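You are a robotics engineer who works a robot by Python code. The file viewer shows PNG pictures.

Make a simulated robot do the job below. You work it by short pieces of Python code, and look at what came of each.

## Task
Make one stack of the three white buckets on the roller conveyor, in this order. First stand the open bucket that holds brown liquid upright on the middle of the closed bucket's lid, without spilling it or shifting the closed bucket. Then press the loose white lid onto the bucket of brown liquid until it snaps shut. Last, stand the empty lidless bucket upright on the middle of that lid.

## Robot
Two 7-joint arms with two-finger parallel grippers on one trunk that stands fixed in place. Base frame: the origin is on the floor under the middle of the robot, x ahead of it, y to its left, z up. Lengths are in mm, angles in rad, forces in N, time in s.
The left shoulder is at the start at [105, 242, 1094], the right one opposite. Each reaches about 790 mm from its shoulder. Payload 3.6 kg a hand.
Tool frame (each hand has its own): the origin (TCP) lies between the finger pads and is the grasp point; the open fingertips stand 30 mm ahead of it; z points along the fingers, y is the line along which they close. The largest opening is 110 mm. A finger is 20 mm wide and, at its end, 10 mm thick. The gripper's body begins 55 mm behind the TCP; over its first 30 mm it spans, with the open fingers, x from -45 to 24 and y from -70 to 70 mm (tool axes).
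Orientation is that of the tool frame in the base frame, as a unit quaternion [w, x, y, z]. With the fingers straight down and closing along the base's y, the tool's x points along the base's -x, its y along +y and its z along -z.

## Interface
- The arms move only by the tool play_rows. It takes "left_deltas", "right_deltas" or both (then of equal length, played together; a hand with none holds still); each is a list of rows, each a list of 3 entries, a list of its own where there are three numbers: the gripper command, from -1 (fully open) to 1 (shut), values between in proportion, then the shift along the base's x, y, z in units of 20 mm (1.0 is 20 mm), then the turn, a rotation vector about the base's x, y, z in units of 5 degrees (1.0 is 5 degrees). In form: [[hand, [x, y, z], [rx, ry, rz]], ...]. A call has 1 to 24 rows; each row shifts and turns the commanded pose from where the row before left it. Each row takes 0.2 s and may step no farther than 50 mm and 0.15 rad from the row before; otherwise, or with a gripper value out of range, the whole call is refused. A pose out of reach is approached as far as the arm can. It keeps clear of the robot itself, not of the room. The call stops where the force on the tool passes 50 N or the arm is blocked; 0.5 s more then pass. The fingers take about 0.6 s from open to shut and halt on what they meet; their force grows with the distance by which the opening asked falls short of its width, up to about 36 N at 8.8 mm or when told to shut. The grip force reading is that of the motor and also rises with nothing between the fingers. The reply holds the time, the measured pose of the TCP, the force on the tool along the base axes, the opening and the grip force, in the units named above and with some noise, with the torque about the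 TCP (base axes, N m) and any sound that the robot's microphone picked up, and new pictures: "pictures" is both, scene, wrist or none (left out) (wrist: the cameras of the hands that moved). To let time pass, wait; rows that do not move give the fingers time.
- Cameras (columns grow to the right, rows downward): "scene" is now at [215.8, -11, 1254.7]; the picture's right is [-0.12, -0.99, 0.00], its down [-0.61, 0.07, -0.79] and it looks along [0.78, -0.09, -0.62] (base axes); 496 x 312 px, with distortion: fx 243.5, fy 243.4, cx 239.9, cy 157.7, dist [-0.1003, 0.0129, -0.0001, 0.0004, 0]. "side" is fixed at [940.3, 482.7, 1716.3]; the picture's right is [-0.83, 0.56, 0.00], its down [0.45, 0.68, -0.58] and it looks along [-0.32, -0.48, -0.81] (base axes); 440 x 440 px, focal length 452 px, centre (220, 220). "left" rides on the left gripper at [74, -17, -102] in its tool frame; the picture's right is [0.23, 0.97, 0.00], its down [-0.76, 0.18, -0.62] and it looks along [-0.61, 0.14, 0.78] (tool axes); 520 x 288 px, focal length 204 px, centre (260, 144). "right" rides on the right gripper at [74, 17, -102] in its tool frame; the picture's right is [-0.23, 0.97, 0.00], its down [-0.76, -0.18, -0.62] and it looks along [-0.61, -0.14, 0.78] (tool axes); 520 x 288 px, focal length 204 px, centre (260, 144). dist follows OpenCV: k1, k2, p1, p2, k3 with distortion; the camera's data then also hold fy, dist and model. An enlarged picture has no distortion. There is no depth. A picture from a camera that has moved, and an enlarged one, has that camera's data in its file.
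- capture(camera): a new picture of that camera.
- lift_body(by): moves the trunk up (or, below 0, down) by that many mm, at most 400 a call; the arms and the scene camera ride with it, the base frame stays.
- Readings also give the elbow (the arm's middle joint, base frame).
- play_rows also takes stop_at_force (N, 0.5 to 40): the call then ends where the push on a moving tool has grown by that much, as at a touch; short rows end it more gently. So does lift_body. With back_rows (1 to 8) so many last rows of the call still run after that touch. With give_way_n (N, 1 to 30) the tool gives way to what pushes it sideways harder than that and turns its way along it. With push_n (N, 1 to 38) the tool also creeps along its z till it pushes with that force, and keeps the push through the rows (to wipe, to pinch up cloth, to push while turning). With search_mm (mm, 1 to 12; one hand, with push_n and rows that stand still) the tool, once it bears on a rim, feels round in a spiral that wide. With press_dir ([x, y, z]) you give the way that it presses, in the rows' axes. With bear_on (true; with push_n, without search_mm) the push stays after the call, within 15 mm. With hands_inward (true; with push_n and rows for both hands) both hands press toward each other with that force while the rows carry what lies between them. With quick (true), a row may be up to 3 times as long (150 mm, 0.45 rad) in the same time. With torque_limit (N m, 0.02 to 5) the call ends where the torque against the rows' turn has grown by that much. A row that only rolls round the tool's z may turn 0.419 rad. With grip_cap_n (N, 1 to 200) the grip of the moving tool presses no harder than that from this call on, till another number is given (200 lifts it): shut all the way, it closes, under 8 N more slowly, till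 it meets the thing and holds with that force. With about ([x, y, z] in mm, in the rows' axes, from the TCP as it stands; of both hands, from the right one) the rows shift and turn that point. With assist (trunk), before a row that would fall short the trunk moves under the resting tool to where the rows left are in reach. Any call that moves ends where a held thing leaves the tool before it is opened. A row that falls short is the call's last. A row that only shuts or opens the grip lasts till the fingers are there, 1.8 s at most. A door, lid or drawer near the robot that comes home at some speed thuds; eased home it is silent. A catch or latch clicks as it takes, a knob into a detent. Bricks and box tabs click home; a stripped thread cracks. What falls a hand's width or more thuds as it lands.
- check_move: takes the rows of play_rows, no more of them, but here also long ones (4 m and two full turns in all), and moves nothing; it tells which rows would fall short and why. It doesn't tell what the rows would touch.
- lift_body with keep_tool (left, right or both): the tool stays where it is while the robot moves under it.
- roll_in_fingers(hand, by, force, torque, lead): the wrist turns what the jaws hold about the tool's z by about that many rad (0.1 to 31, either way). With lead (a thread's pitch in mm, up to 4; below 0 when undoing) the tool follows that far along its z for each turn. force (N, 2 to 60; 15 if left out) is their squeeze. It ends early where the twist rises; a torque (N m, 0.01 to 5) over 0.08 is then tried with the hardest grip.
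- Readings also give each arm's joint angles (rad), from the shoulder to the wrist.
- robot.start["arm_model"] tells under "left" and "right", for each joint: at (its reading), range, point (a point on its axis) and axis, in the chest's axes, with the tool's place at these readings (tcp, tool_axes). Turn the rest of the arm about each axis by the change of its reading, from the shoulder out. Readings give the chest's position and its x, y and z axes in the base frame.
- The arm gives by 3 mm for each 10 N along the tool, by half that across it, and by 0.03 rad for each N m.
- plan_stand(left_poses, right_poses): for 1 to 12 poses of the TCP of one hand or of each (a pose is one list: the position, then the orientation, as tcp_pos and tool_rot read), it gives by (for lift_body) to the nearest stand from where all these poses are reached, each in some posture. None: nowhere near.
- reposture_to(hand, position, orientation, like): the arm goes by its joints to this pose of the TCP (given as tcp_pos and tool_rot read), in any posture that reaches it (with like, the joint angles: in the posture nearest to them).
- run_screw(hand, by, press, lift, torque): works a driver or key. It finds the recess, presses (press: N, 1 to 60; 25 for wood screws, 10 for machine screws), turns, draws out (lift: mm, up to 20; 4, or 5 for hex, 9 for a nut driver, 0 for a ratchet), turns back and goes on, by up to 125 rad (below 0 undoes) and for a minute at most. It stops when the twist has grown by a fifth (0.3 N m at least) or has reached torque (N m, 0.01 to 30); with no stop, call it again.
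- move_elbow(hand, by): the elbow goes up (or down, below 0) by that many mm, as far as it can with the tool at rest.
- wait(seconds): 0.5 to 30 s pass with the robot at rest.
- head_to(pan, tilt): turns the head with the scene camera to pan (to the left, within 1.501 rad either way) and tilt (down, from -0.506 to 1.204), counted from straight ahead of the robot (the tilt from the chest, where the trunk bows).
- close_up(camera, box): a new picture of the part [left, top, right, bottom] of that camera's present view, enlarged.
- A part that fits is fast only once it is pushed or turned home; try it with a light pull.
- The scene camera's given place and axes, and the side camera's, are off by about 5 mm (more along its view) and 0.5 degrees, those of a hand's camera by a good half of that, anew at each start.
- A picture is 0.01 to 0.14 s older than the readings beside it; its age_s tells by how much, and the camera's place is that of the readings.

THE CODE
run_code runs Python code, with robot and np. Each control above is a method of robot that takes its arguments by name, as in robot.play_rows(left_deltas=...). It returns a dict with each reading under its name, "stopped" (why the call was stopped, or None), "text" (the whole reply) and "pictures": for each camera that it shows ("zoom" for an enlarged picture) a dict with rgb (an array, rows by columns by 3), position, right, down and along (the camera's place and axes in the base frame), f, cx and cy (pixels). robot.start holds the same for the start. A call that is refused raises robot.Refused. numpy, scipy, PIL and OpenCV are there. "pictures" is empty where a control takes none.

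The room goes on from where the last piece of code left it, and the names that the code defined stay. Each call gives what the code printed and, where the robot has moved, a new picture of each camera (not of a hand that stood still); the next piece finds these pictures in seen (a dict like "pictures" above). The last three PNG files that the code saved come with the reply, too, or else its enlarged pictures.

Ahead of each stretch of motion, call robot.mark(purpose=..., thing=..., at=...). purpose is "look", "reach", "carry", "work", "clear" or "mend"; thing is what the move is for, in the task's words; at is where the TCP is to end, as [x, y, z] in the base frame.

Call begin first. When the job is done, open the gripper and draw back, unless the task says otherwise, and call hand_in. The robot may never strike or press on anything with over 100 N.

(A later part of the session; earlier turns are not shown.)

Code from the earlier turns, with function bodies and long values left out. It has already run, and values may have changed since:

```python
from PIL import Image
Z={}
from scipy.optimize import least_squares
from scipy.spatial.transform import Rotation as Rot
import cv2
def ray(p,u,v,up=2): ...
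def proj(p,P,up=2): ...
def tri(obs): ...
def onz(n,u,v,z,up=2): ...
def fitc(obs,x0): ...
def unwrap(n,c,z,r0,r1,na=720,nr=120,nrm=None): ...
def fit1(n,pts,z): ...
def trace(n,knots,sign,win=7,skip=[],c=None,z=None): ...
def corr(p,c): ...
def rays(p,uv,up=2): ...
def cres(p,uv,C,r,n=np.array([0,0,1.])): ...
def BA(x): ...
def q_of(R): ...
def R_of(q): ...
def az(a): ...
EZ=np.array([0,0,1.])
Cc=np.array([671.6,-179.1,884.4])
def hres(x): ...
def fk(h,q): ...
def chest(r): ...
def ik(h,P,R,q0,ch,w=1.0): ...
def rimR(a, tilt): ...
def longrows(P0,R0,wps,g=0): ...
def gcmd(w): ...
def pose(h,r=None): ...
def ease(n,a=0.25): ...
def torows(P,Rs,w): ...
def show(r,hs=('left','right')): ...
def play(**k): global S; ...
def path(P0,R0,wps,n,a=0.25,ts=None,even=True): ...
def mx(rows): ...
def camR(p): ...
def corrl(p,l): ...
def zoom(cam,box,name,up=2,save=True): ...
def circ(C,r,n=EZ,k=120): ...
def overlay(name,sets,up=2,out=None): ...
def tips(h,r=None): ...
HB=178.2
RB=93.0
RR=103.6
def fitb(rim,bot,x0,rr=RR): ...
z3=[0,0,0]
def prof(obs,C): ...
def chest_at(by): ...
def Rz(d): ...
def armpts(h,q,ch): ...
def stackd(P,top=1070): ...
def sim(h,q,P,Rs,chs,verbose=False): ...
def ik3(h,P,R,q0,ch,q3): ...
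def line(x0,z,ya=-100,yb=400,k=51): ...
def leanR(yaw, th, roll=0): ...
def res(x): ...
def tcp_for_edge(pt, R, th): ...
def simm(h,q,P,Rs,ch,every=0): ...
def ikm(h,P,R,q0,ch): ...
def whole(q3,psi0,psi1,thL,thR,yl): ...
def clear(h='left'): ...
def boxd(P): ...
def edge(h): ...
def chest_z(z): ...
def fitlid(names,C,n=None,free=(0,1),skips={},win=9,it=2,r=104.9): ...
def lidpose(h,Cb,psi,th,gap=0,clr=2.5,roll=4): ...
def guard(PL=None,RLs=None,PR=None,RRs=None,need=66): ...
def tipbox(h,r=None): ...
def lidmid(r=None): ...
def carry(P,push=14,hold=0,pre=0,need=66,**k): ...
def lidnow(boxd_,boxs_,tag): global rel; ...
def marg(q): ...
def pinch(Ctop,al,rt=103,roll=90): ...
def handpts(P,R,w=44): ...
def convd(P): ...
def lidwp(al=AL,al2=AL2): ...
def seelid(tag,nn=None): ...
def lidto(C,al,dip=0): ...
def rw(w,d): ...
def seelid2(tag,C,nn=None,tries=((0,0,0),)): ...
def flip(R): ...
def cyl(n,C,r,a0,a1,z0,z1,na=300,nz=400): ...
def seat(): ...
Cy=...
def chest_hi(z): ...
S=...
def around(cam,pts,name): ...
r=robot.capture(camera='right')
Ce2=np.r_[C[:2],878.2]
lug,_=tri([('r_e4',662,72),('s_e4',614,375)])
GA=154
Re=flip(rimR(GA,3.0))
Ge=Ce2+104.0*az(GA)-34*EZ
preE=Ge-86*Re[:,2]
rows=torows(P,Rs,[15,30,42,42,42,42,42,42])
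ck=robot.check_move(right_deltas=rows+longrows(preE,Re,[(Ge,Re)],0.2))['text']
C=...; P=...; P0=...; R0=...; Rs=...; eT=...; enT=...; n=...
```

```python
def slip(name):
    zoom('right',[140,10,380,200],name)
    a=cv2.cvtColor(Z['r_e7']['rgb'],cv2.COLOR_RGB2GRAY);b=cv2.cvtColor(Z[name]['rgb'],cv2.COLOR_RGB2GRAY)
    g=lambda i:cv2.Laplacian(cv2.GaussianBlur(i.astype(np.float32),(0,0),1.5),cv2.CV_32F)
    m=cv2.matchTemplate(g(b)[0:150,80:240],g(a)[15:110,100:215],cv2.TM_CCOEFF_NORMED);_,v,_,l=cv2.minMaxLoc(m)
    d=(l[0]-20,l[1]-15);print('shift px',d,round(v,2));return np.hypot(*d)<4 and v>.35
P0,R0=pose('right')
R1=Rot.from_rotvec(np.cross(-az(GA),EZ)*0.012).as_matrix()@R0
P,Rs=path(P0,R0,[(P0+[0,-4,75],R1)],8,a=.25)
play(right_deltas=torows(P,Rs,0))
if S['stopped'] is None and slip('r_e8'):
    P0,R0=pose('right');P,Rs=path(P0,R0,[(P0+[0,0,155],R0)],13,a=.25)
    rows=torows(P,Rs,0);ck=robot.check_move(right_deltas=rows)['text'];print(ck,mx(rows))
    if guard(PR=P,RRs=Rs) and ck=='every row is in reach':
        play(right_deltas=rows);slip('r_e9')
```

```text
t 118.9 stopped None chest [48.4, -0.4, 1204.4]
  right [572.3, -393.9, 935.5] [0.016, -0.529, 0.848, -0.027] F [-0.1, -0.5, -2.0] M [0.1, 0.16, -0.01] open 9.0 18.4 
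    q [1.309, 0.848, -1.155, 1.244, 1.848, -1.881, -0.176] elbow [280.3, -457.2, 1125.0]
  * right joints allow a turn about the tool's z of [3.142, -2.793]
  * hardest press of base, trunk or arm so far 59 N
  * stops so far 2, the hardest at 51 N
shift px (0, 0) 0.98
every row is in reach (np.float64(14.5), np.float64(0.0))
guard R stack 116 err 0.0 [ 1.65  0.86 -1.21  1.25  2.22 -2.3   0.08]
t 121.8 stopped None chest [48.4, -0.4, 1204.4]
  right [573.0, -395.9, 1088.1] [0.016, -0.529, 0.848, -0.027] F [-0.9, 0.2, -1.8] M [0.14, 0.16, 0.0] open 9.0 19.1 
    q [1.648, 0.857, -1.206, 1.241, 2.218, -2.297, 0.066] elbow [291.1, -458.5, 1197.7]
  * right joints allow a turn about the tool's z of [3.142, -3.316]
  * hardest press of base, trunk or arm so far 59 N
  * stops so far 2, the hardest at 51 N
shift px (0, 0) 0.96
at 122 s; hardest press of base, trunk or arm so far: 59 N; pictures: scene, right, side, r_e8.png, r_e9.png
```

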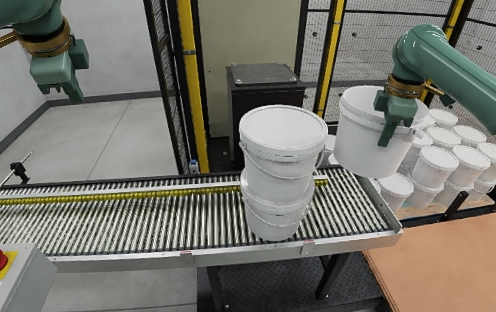

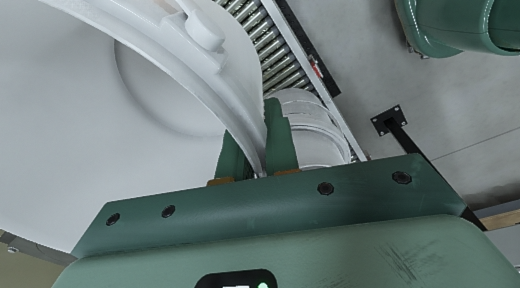

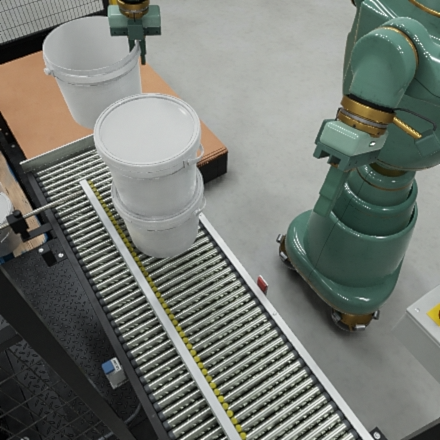

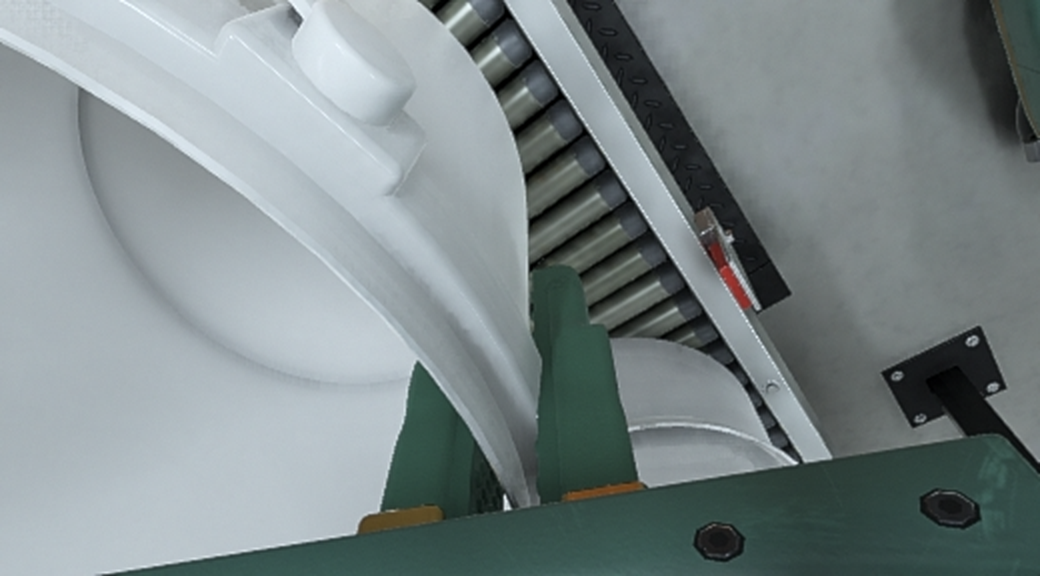

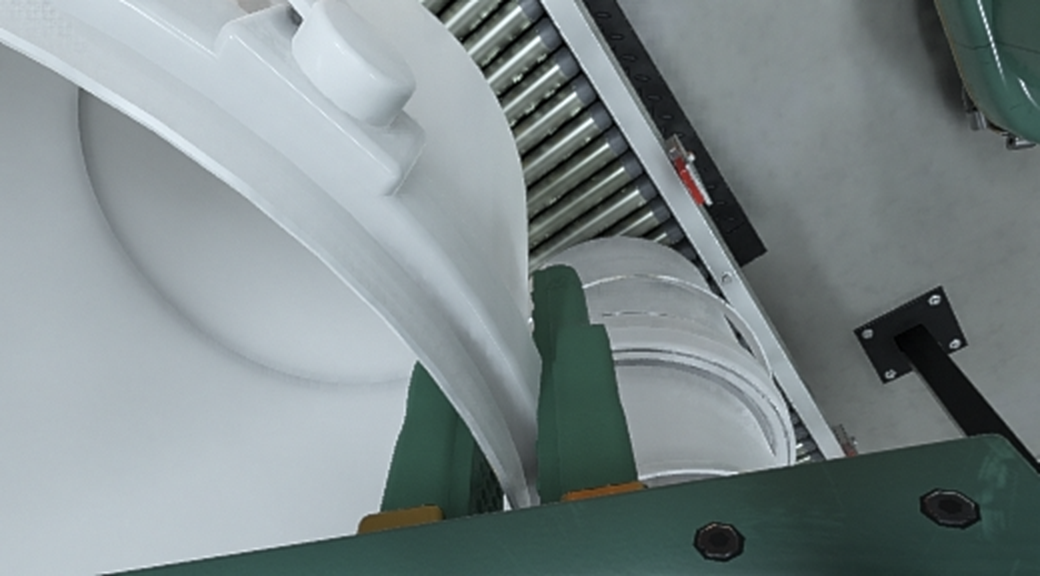

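```python
S=robot.lift_body(by=150,stop_at_force=8);show(S);slip('r_e10')
P1,R1=pose('right');C=P1+R1@eT;n=R1@enT;print(C,n)
for cam,k in(('side','d_e3'),('scene','s_e3')):
    around(cam,np.vstack([circ(C,130),circ(C-190*EZ,120),circ(Cy,120)]),k);overlay(k,[circ(C,RR,n),circ(C-HB*n,RB,n),circ(Cy,104.9)])
```

```text
t 132.0 stopped None chest [14.2, 0.1, 1354.5]
  left [589.6, 243.1, 1377.3] [0.126, 0.605, 0.751, 0.231] F [0.3, 0.6, -0.2] M [0.01, 0.02, 0.0] open 0.0 28.2 
    q [1.962, 0.579, -1.52, 1.36, 1.997, -2.032, 0.051] elbow [294.2, 386.9, 1452.6]
  right [572.0, -394.4, 1239.1] [0.016, -0.529, 0.848, -0.027] F [-0.4, -0.4, -2.3] M [0.05, 0.17, 0.01] open 9.0 19.2 
    q [1.58, 0.735, -1.21, 1.018, 2.14, -2.26, -0.061] elbow [282.8, -428.2, 1355.1]
  * hardest press of base, trunk or arm so far 59 N
  * stops so far 2, the hardest at 51 N
shift px (0, 0) 0.94
[ 665.6233805  -441.44960943 1272.90907876] [-0.00169612 -0.00105814  0.999998  ]
at 132 s; hardest press of base, trunk or arm so far: 59 N; pictures: scene, right, left, side, r_e10.png, d_e3.png, s_e3.png
```

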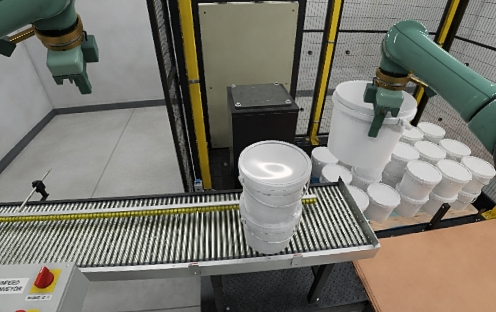

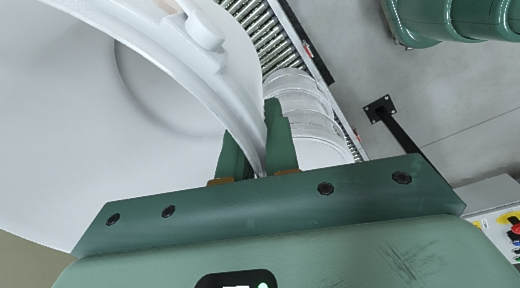

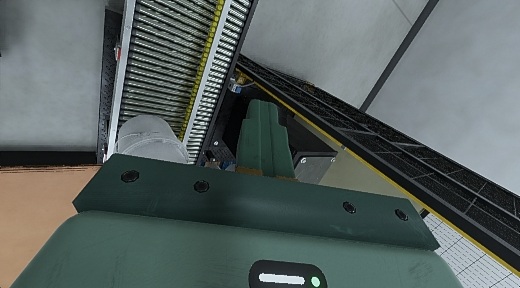

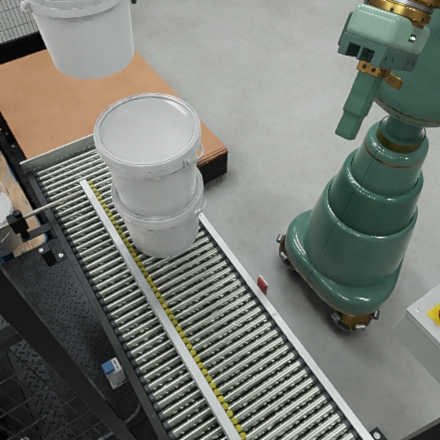

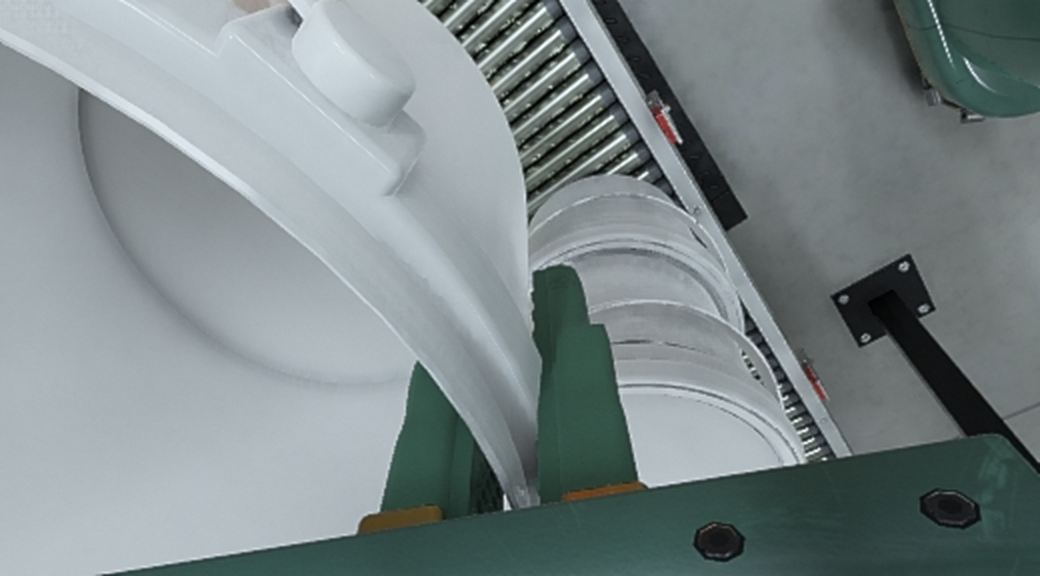

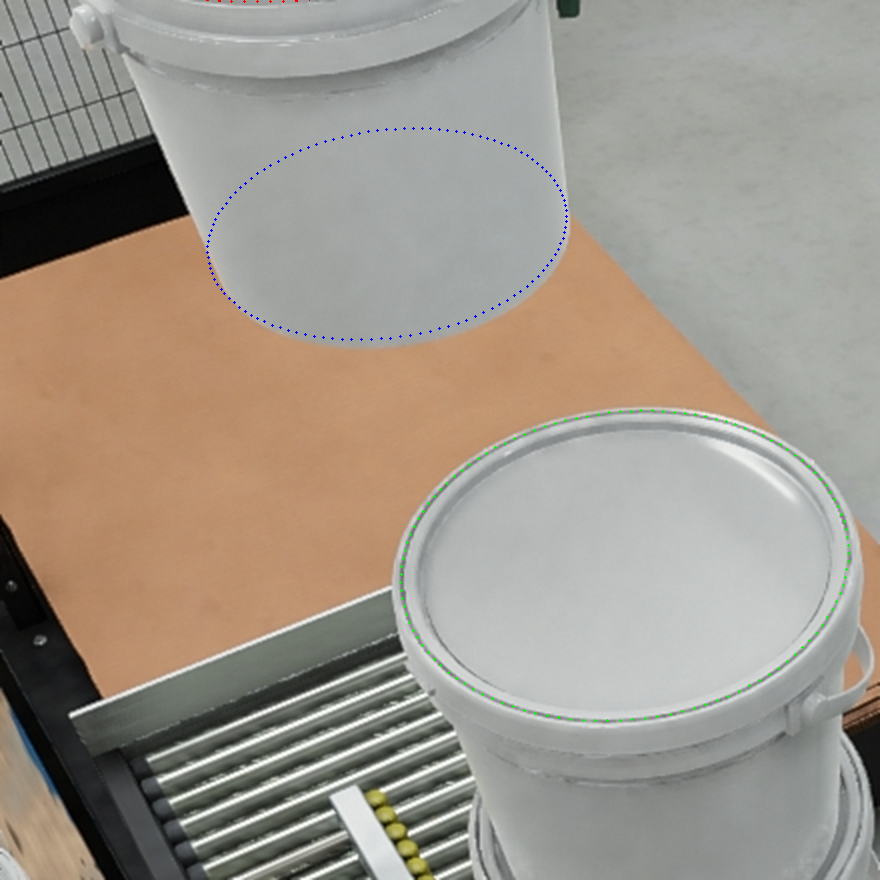

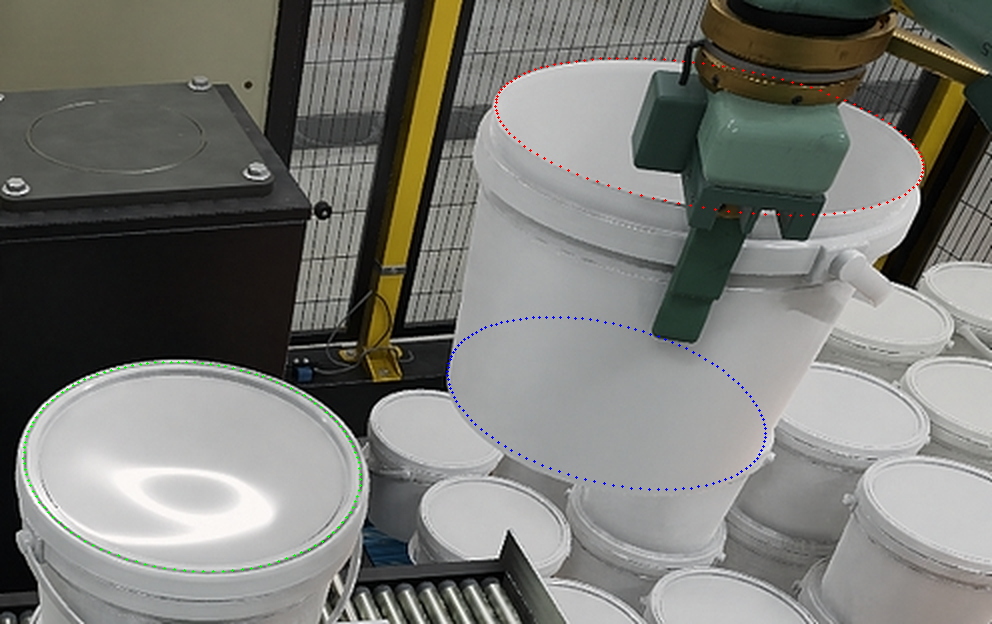

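```python
P0,R0=pose('right');Rq=Rz(14)@R0
Hv=np.r_[Cy[:2]+[0.5,-1.5],1263]-Rq@eT
robot.mark(purpose='carry',thing='empty lidless bucket',at=[Hv[0],Hv[1],1215])
P,Rs=path(P0,R0,[(P0+[0,50,5],Rz(3)@R0),(Hv+[0,-35,12],Rz(12.5)@R0),(Hv,Rq)],20,a=.25)
rows=torows(P,Rs,0);ck=robot.check_move(right_deltas=rows+[[1,[0,0,-1],z3],[0.3,[-.2,0,5],z3]])['text'];print(ck,mx(rows))
if guard(PR=P,RRs=Rs) and ck=='every row is in reach':
    play(right_deltas=rows);slip('r_e11')
    P1,R1=pose('right');C=P1+R1@eT;n=R1@enT;print(C,n,C-HB*n)
    for cam,k in(('side','d_e4'),('scene','s_e5')):
        around(cam,np.vstack([circ(Cy+30*EZ,120),circ(Cy-20*EZ,120)]),k);overlay(k,[circ(np.r_[Cy[:2],(C-HB*n)[2]],RB,EZ,60),circ(Cy,104.9,k=60)])
```

```text
every row is in reach (np.float64(14.7), np.float64(0.017))
guard R stack 216 err 0.0 [ 1.59  0.37 -1.3   1.15  2.17 -2.21  0.18]
t 136.3 stopped None chest [14.4, 0.4, 1354.5]
  right [569.8, -157.7, 1230.2] [0.019, -0.628, 0.777, -0.025] F [-0.1, -0.2, -1.2] M [0.1, 0.17, 0.01] open 9.0 18.6 
    q [1.597, 0.377, -1.311, 1.162, 2.178, -2.203, 0.178] elbow [336.7, -330.6, 1357.3]
  * right joints allow a turn about the tool's z of [3.316, -3.491]
  * hardest press of base, trunk or arm so far 59 N
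  * stops so far 2, the hardest at 51 N
shift px (0, 0) 0.88
[ 672.0176868  -180.72579309 1264.01440949] [-0.00134208 -0.00099112  0.99999861] [ 672.2568446  -180.54917495 1085.8146575 ]
at 136 s; hardest press of base, trunk or arm so far: 59 N; pictures: scene, right, side, r_e11.png, d_e4.png, s_e5.png
```

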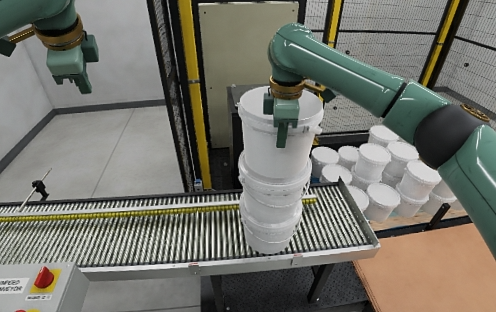

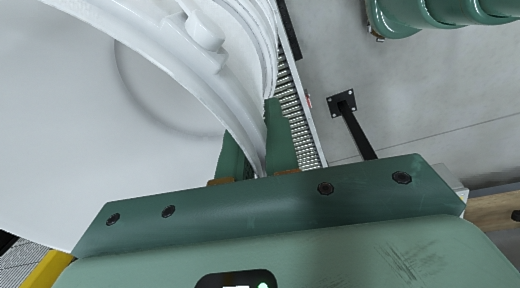

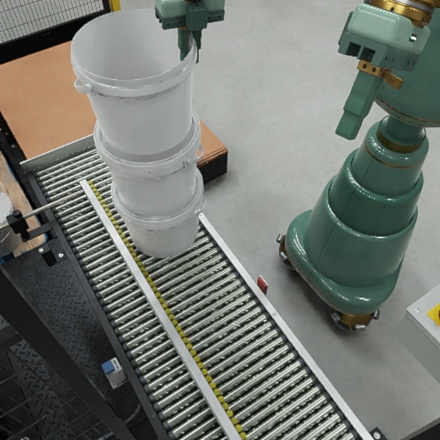

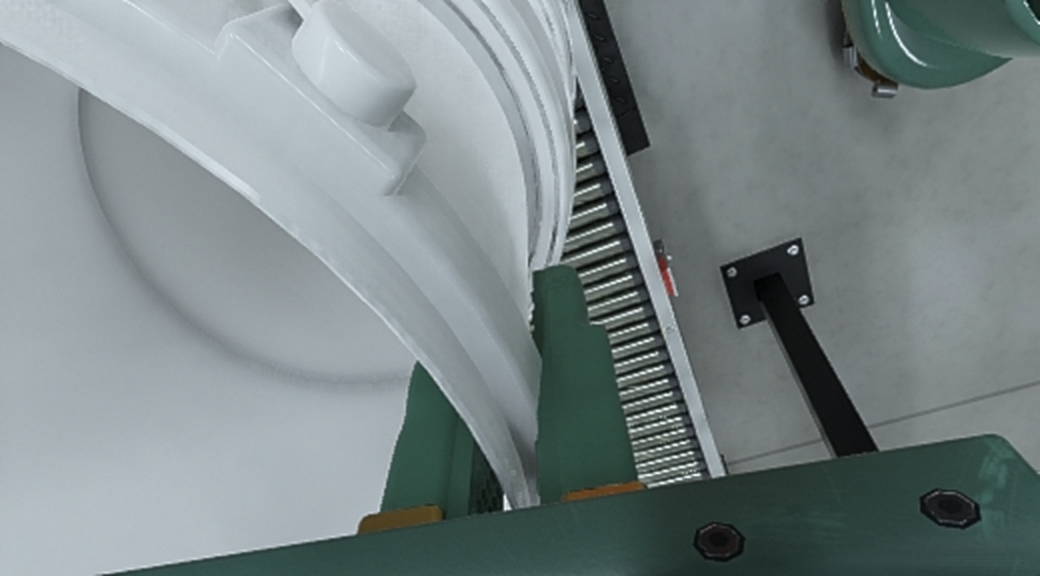

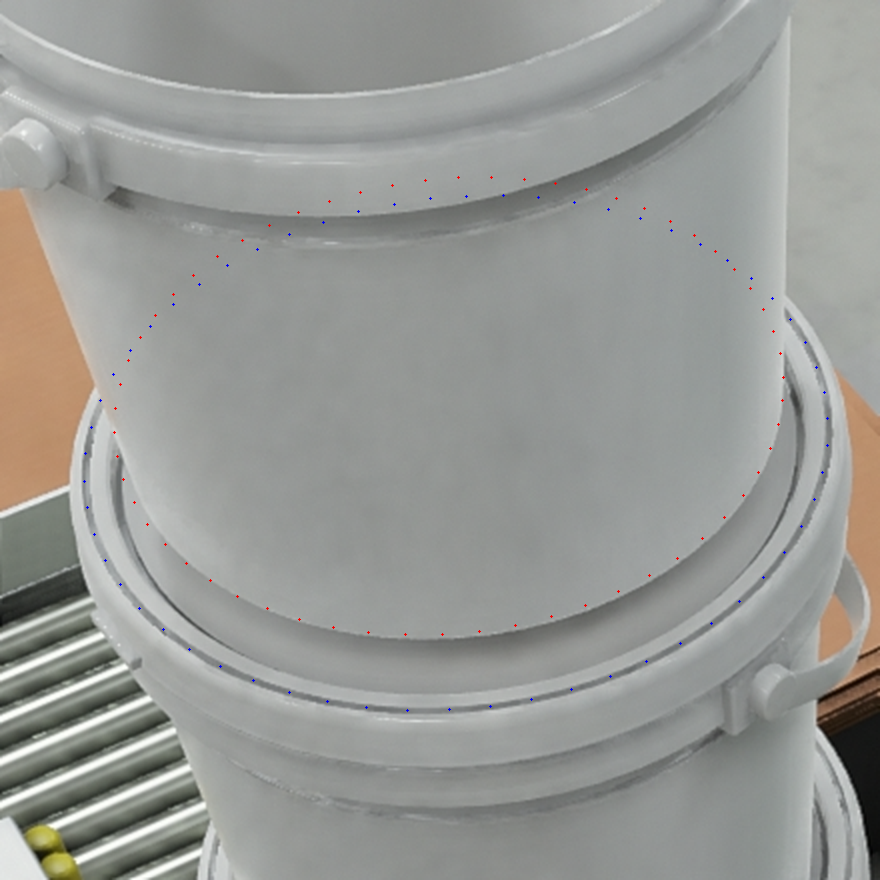

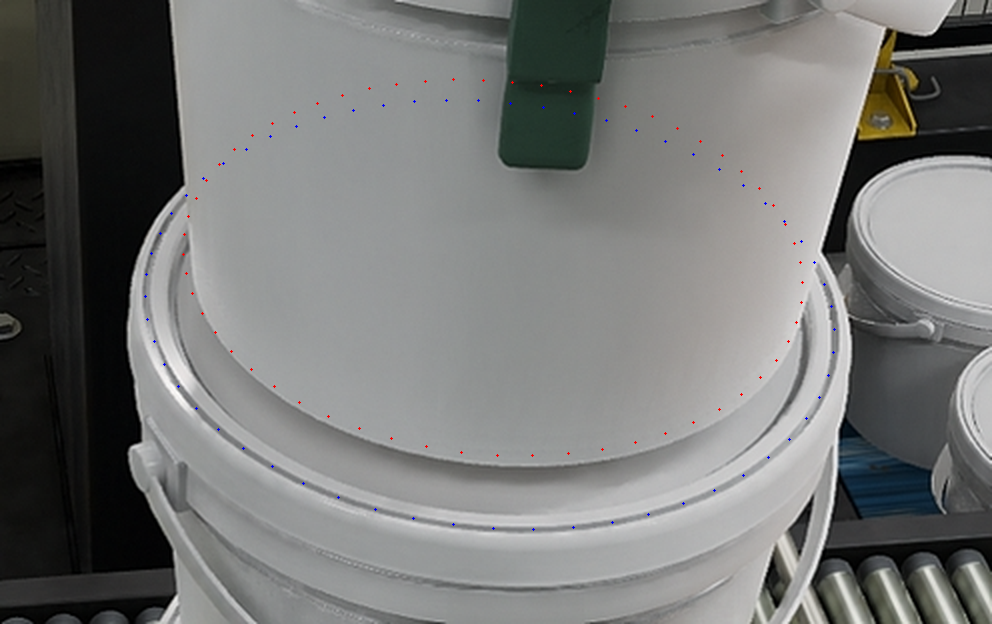

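```python
rows=[rw(0,[.5,.7,-3]),rw(0,[.4,.6,-4]),rw(0,[0,0,-3]),rw(0,[0,0,-2])]+[rw(0,[0,0,-1])]*7
play(right_deltas=rows,stop_at_force=2.5);slip('r_e12')
for cam,k in(('side','d_e4'),('scene','s_e5')):
    around(cam,np.vstack([circ(Cy+30*EZ,120),circ(Cy-20*EZ,120)]),k);overlay(k,[circ(np.r_[Cy[:2],1069],RB,EZ,60),circ(Cy,104.9,k=60)])
```

```text
t 138.7 stopped stopped in row 10 (right hand): the force on the tool changed by as much as was asked; the commanded pose now lies on the row's line, as far along as the tool got chest [14.3, 0.3, 1354.5]
  right [570.5, -156.6, 1214.6] [0.02, -0.629, 0.777, -0.027] F [0.1, -0.6, -1.2] M [0.03, 0.13, -0.04] open 9.0 19.0 
    q [1.566, 0.375, -1.306, 1.168, 2.135, -2.171, 0.161] elbow [335.3, -331.0, 1348.1]
  * right joints allow a turn about the tool's z of [3.491, -3.491]
  * hardest press of base, trunk or arm so far 59 N
  * stops so far 2, the hardest at 51 N
  * stopped in row 10 (right hand) the force on the tool changed by as much as was asked; the commanded pose now lies on the row's line, as far along as the tool got
shift px (0, 0) 0.88
at 139 s; hardest press of base, trunk or arm so far: 59 N; pictures: scene, right, side, r_e12.png, d_e4.png, s_e5.png
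```

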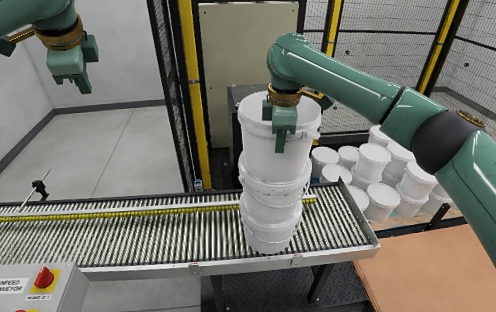

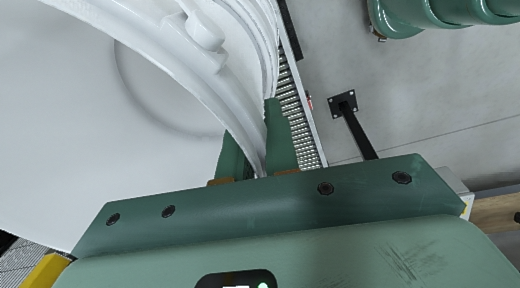

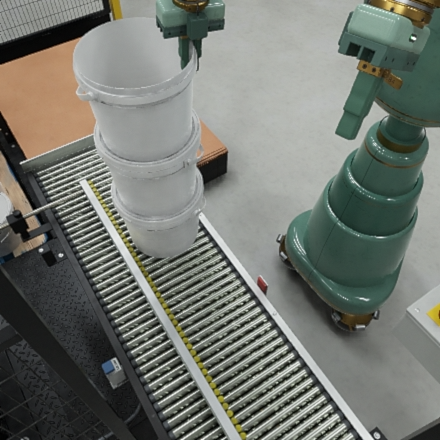

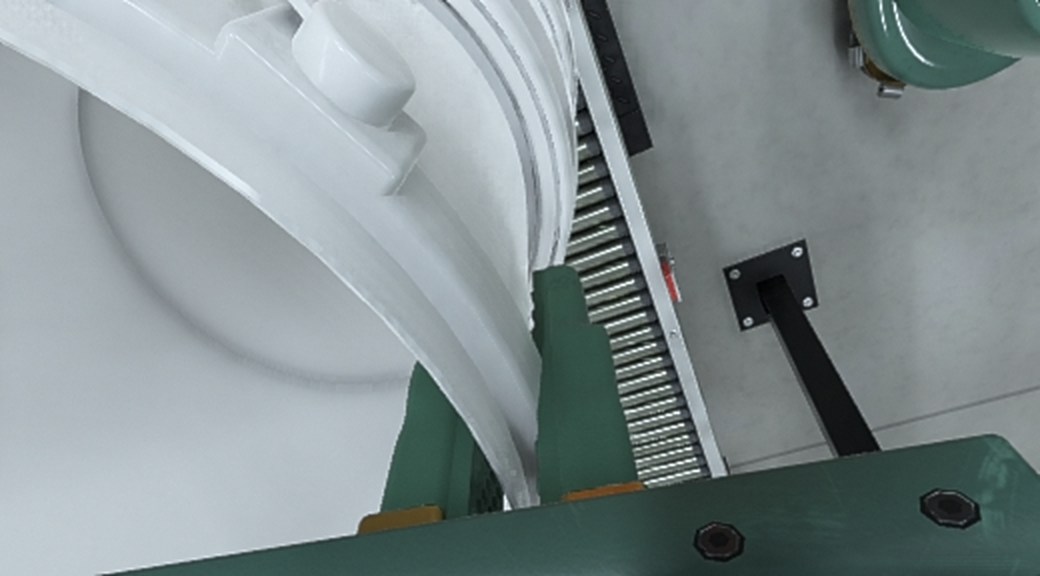

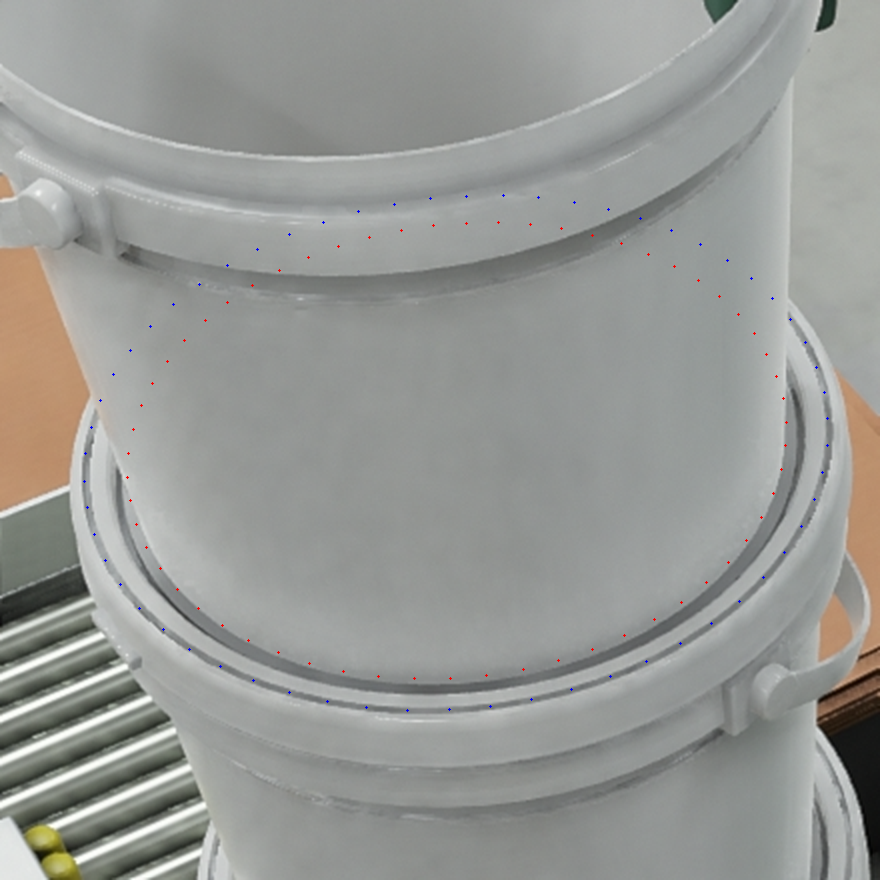

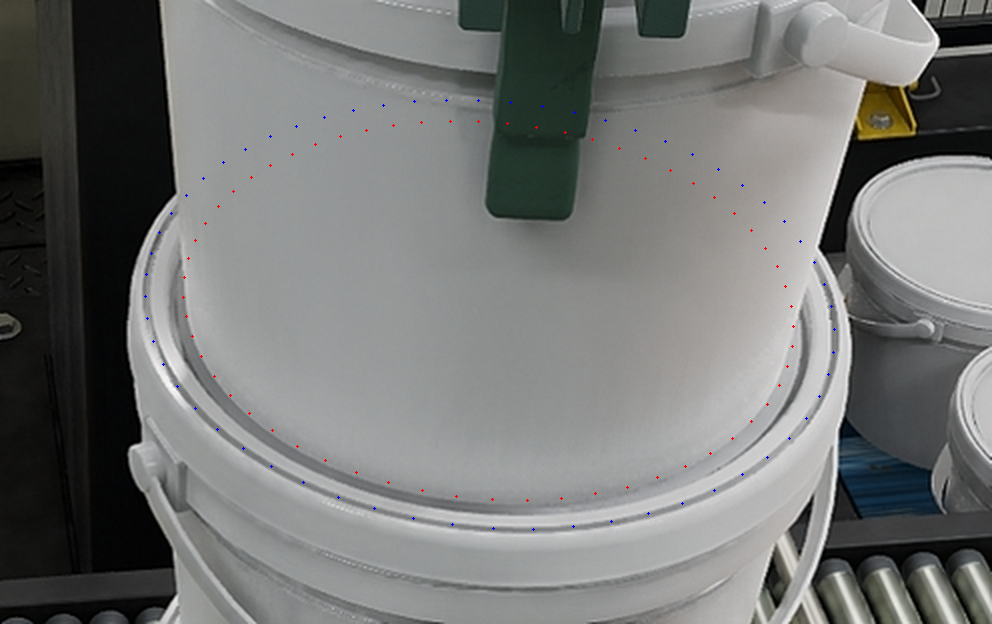

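```python
P0,R0=pose('right');up=P0-88*R0[:,2];end=up+[-95,-45,18]
P,Rs=path(P0,R0,[(P0-50*R0[:,2],R0),(up,R0),(up+[-22,-8,16],R0),(end,R0)],12,a=.3)
rows=[rw(0,[0,0,-1.2]),rw(8,z3),rw(14,z3),rw(32,z3),rw(32,z3)]+torows(P,Rs,32)
ck=robot.check_move(right_deltas=rows)['text'];print(ck,mx(rows),(P-P0).round().tolist())
if ck=='every row is in reach':
    robot.mark(purpose='clear',thing='empty lidless bucket',at=end.tolist())
    play(right_deltas=rows)
    C3=np.r_[Cy[:2],1248.4]
    zoom('side',[20,10,275,265],'d_fin',save=False);zoom('scene',[215,75,345,265],'s_fin',save=False)
    for k in('d_fin','s_fin'):overlay(k,[circ(C3,RR,k=60),circ(Cy,104.9,k=60),circ(Cc,104.9,k=60)])
```

```text
every row is in reach (np.float64(21.2), np.float64(0.0)) [[0.0, 0.0, 0.0], [-0.0, 0.0, 5.0], [-1.0, 0.0, 17.0], [-2.0, 1.0, 36.0], [-4.0, 1.0, 57.0], [-5.0, 1.0, 78.0], [-13.0, -1.0, 97.0], [-31.0, -8.0, 104.0], [-50.0, -16.0, 105.0], [-69.0, -26.0, 106.0], [-86.0, -35.0, 106.0], [-97.0, -41.0, 106.0], [-101.0, -44.0, 106.0]]
t 142.8 stopped None chest [14.3, 0.4, 1354.5]
  right [471.5, -200.0, 1318.5] [0.02, -0.629, 0.776, -0.026] F [0.5, -0.1, 0.0] M [0.0, 0.01, 0.04] open 32.2 0.0 
    q [1.864, 0.674, -1.433, 1.632, 2.576, -2.309, 0.473] elbow [289.1, -417.3, 1423.9]
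  * right joints allow a turn about the tool's z of [3.316, -3.84]
  * hardest press of base, trunk or arm so far 59 N
  * stops so far 2, the hardest at 51 N
at 143 s; hardest press of base, trunk or arm so far: 59 N; pictures: scene, right, side, d_fin.png, s_fin.png
```

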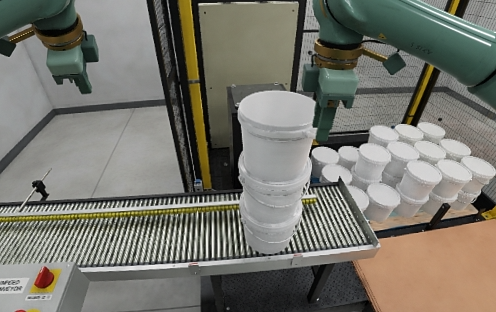

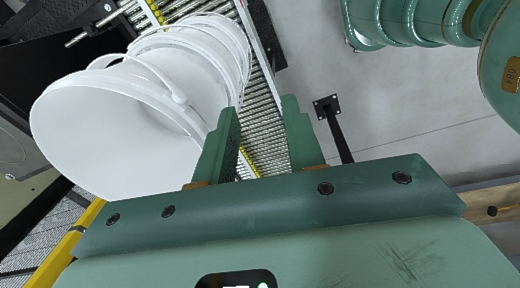

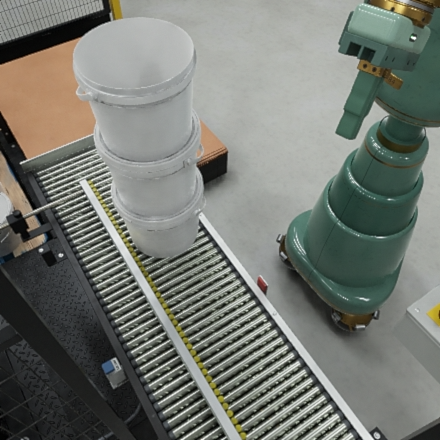

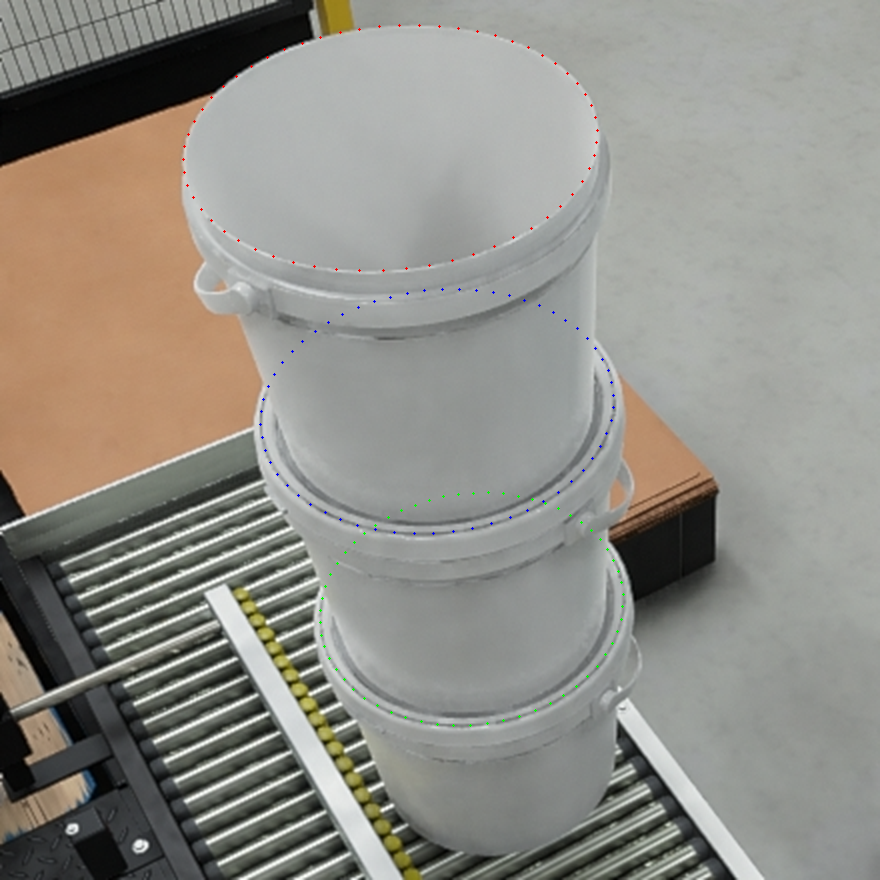

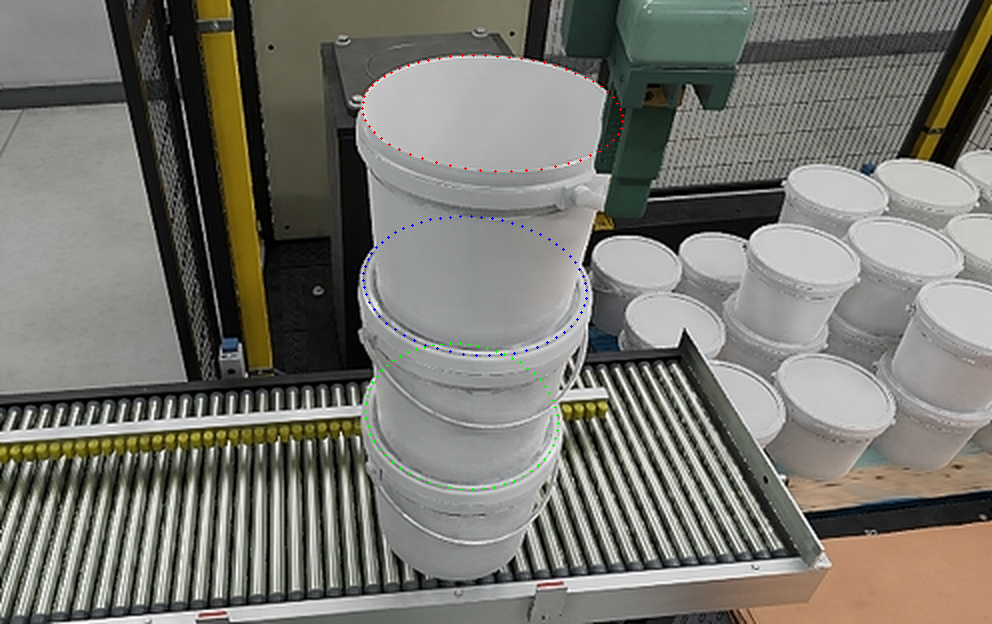

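```python
play(left_deltas=[[-1,z3,z3]],right_deltas=[[-1,z3,z3]])
zoom('side',[80,100,230,250],'d_f2',save=False);fitlid(['d_f2'],Cc);fitlid(['d_f2'],Cy)
zoom('side',[65,0,205,140],'d_f3',save=False);around('scene',circ(C3,125),'s_f3')
c=np.r_[C3[:2],RR]
Tb={'d_f3':trace('d_f3',[(0,40),(1080,40)],1,win=10,c=c,z=C3[2]),'s_f3':trace('s_f3',[(0,40),(1080,40)],1,win=10,c=c,z=C3[2],skip=[(60,340)])}
s=least_squares(lambda y:np.concatenate([cres(Z[k],Tb[k],y[:3],RR,np.r_[y[3:],1]) for k in Tb]),np.r_[C3,0,0],loss='soft_l1',x_scale='jac');print('top rim',s.x.round(3))
zoom('scene',[0,250,100,312],'s_boxf')
```

```text
t 143.7 stopped None chest [14.0, 0.3, 1354.5]
  left [590.1, 244.6, 1378.2] [0.125, 0.606, 0.751, 0.23] F [0.1, -0.2, 0.1] M [0.0, 0.0, 0.0] open 109.7 0.1 
    q [1.963, 0.579, -1.52, 1.356, 2.0, -2.033, 0.049] elbow [294.2, 386.9, 1452.6]
  right [471.3, -199.9, 1318.6] [0.019, -0.629, 0.776, -0.026] F [0.4, -0.7, -0.5] M [0.01, -0.02, 0.0] open 110.0 0.1 
    q [1.864, 0.672, -1.435, 1.63, 2.578, -2.309, 0.473] elbow [288.2, -413.7, 1427.0]
  * left_mean force [0.14, -0.06, -0.24]
  * right_mean force [-0.12, -0.03, -0.03]
  * left joints allow a turn about the tool's z of [3.316, -3.142]
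  * right joints allow a turn about the tool's z of [3.316, -3.84]
  * hardest press of base, trunk or arm so far 59 N
  * stops so far 2, the hardest at 51 N
['d_f2'] [ 671.349 -179.222  884.4      0.       0.   ] rms 0.2 {'d_f2': 53}
['d_f2'] [ 671.162 -178.857 1069.496    0.       0.   ] rms 0.18 {'d_f2': 53}
top rim [ 671.721 -178.305 1248.283    0.      -0.002]
at 144 s; hardest press of base, trunk or arm so far: 59 N; pictures: scene, right, left, side, s_boxf.png
```

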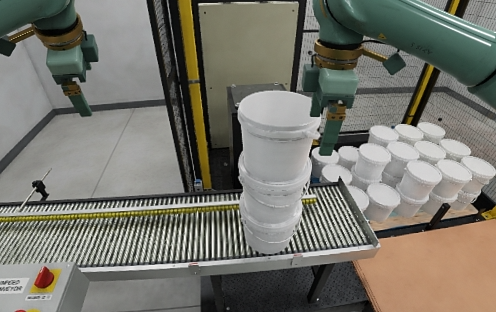

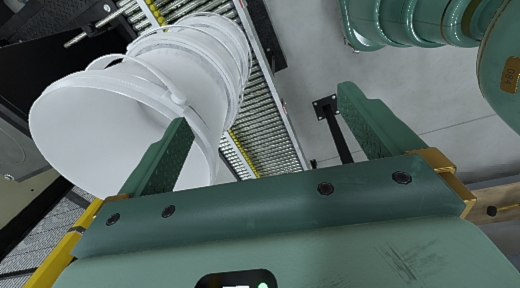

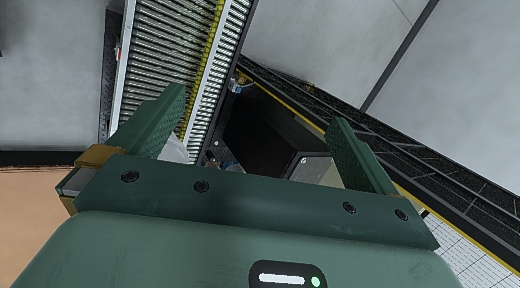

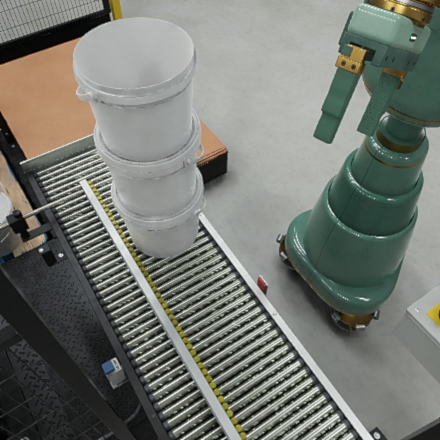

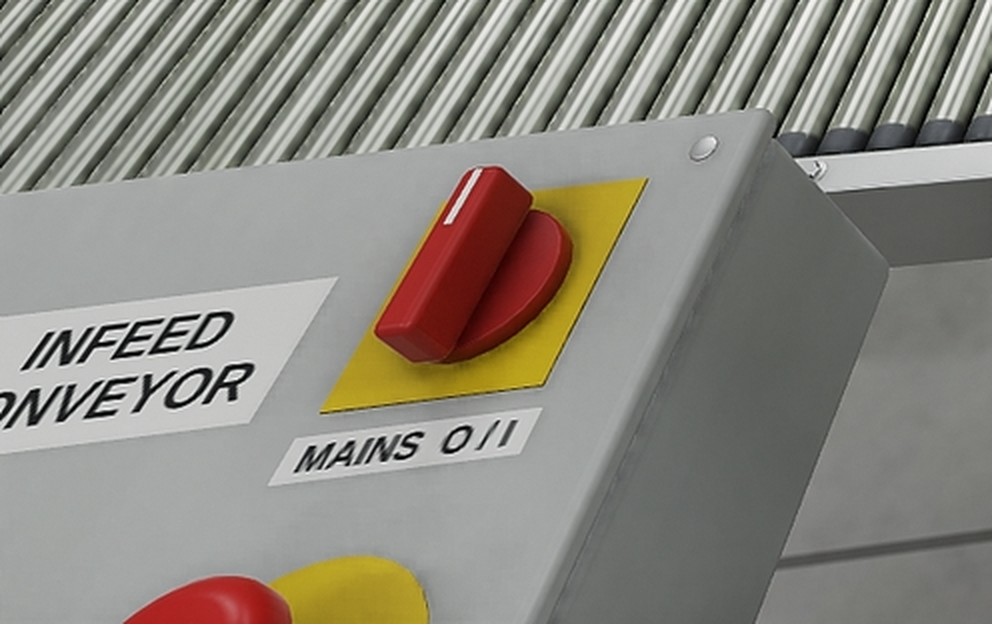

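```python
from PIL import Image
for cam in ["scene","side"]:
    r = robot.capture(camera=cam)
    p = r["pictures"][cam]
    im = Image.fromarray(np.asarray(p["rgb"]).astype(np.uint8))
    im = im.resize((im.width*2, im.height*2), Image.LANCZOS)
    im.save(f"final_{cam}.png")
print(r["text"])
```

```text
taken
at 144 s; hardest press of base, trunk or arm so far: 59 N; pictures: final_scene.png, final_side.png
```

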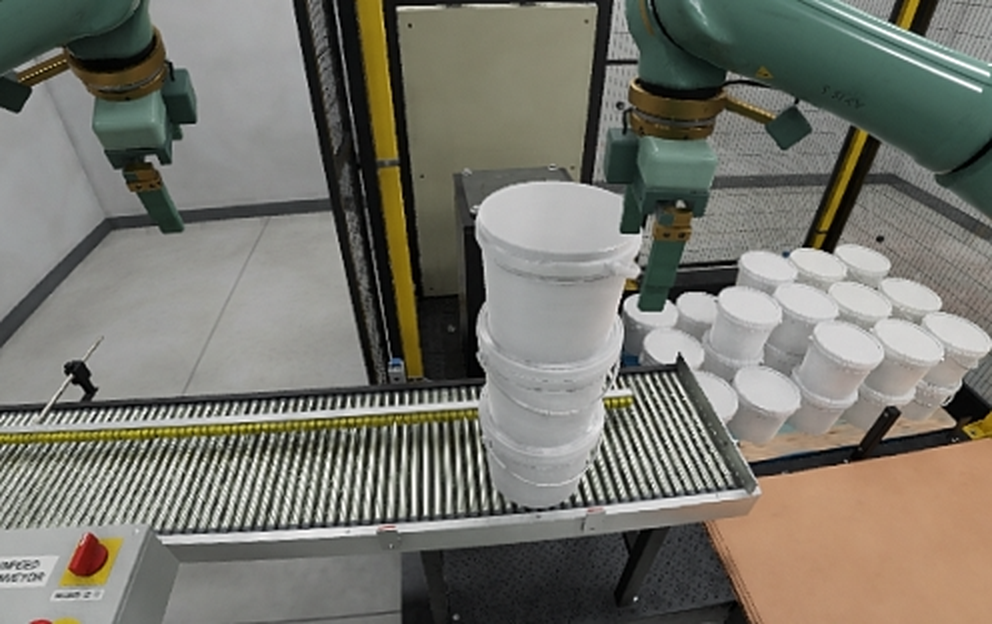

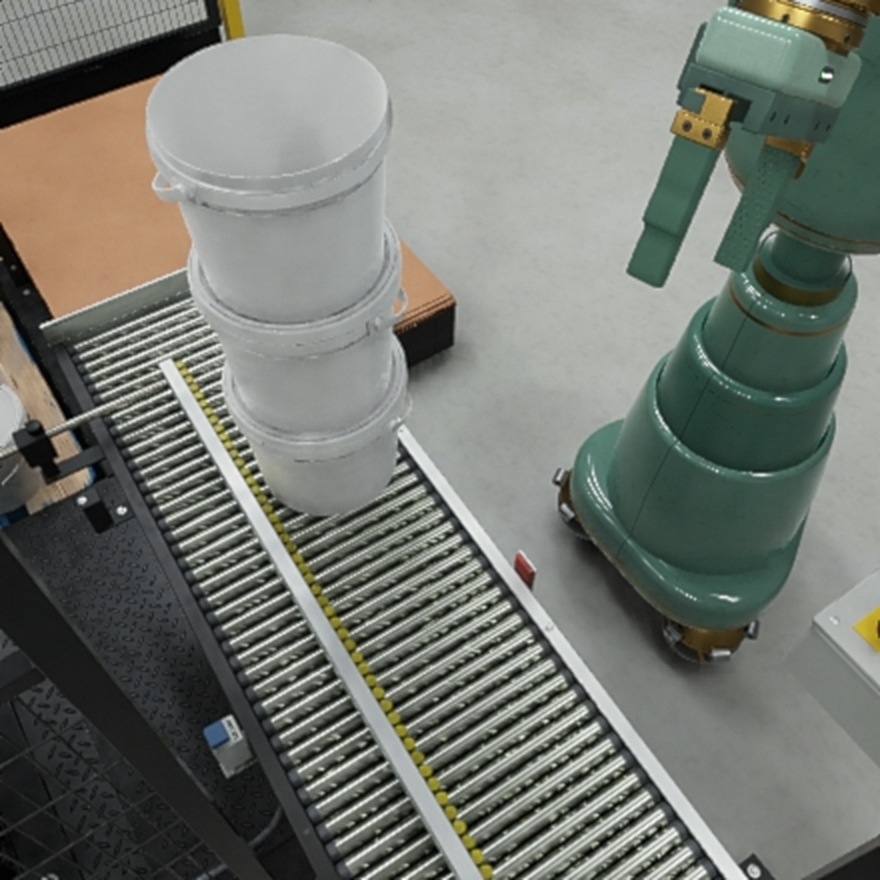

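Request:
hand_in()

```text
Handed in.
```

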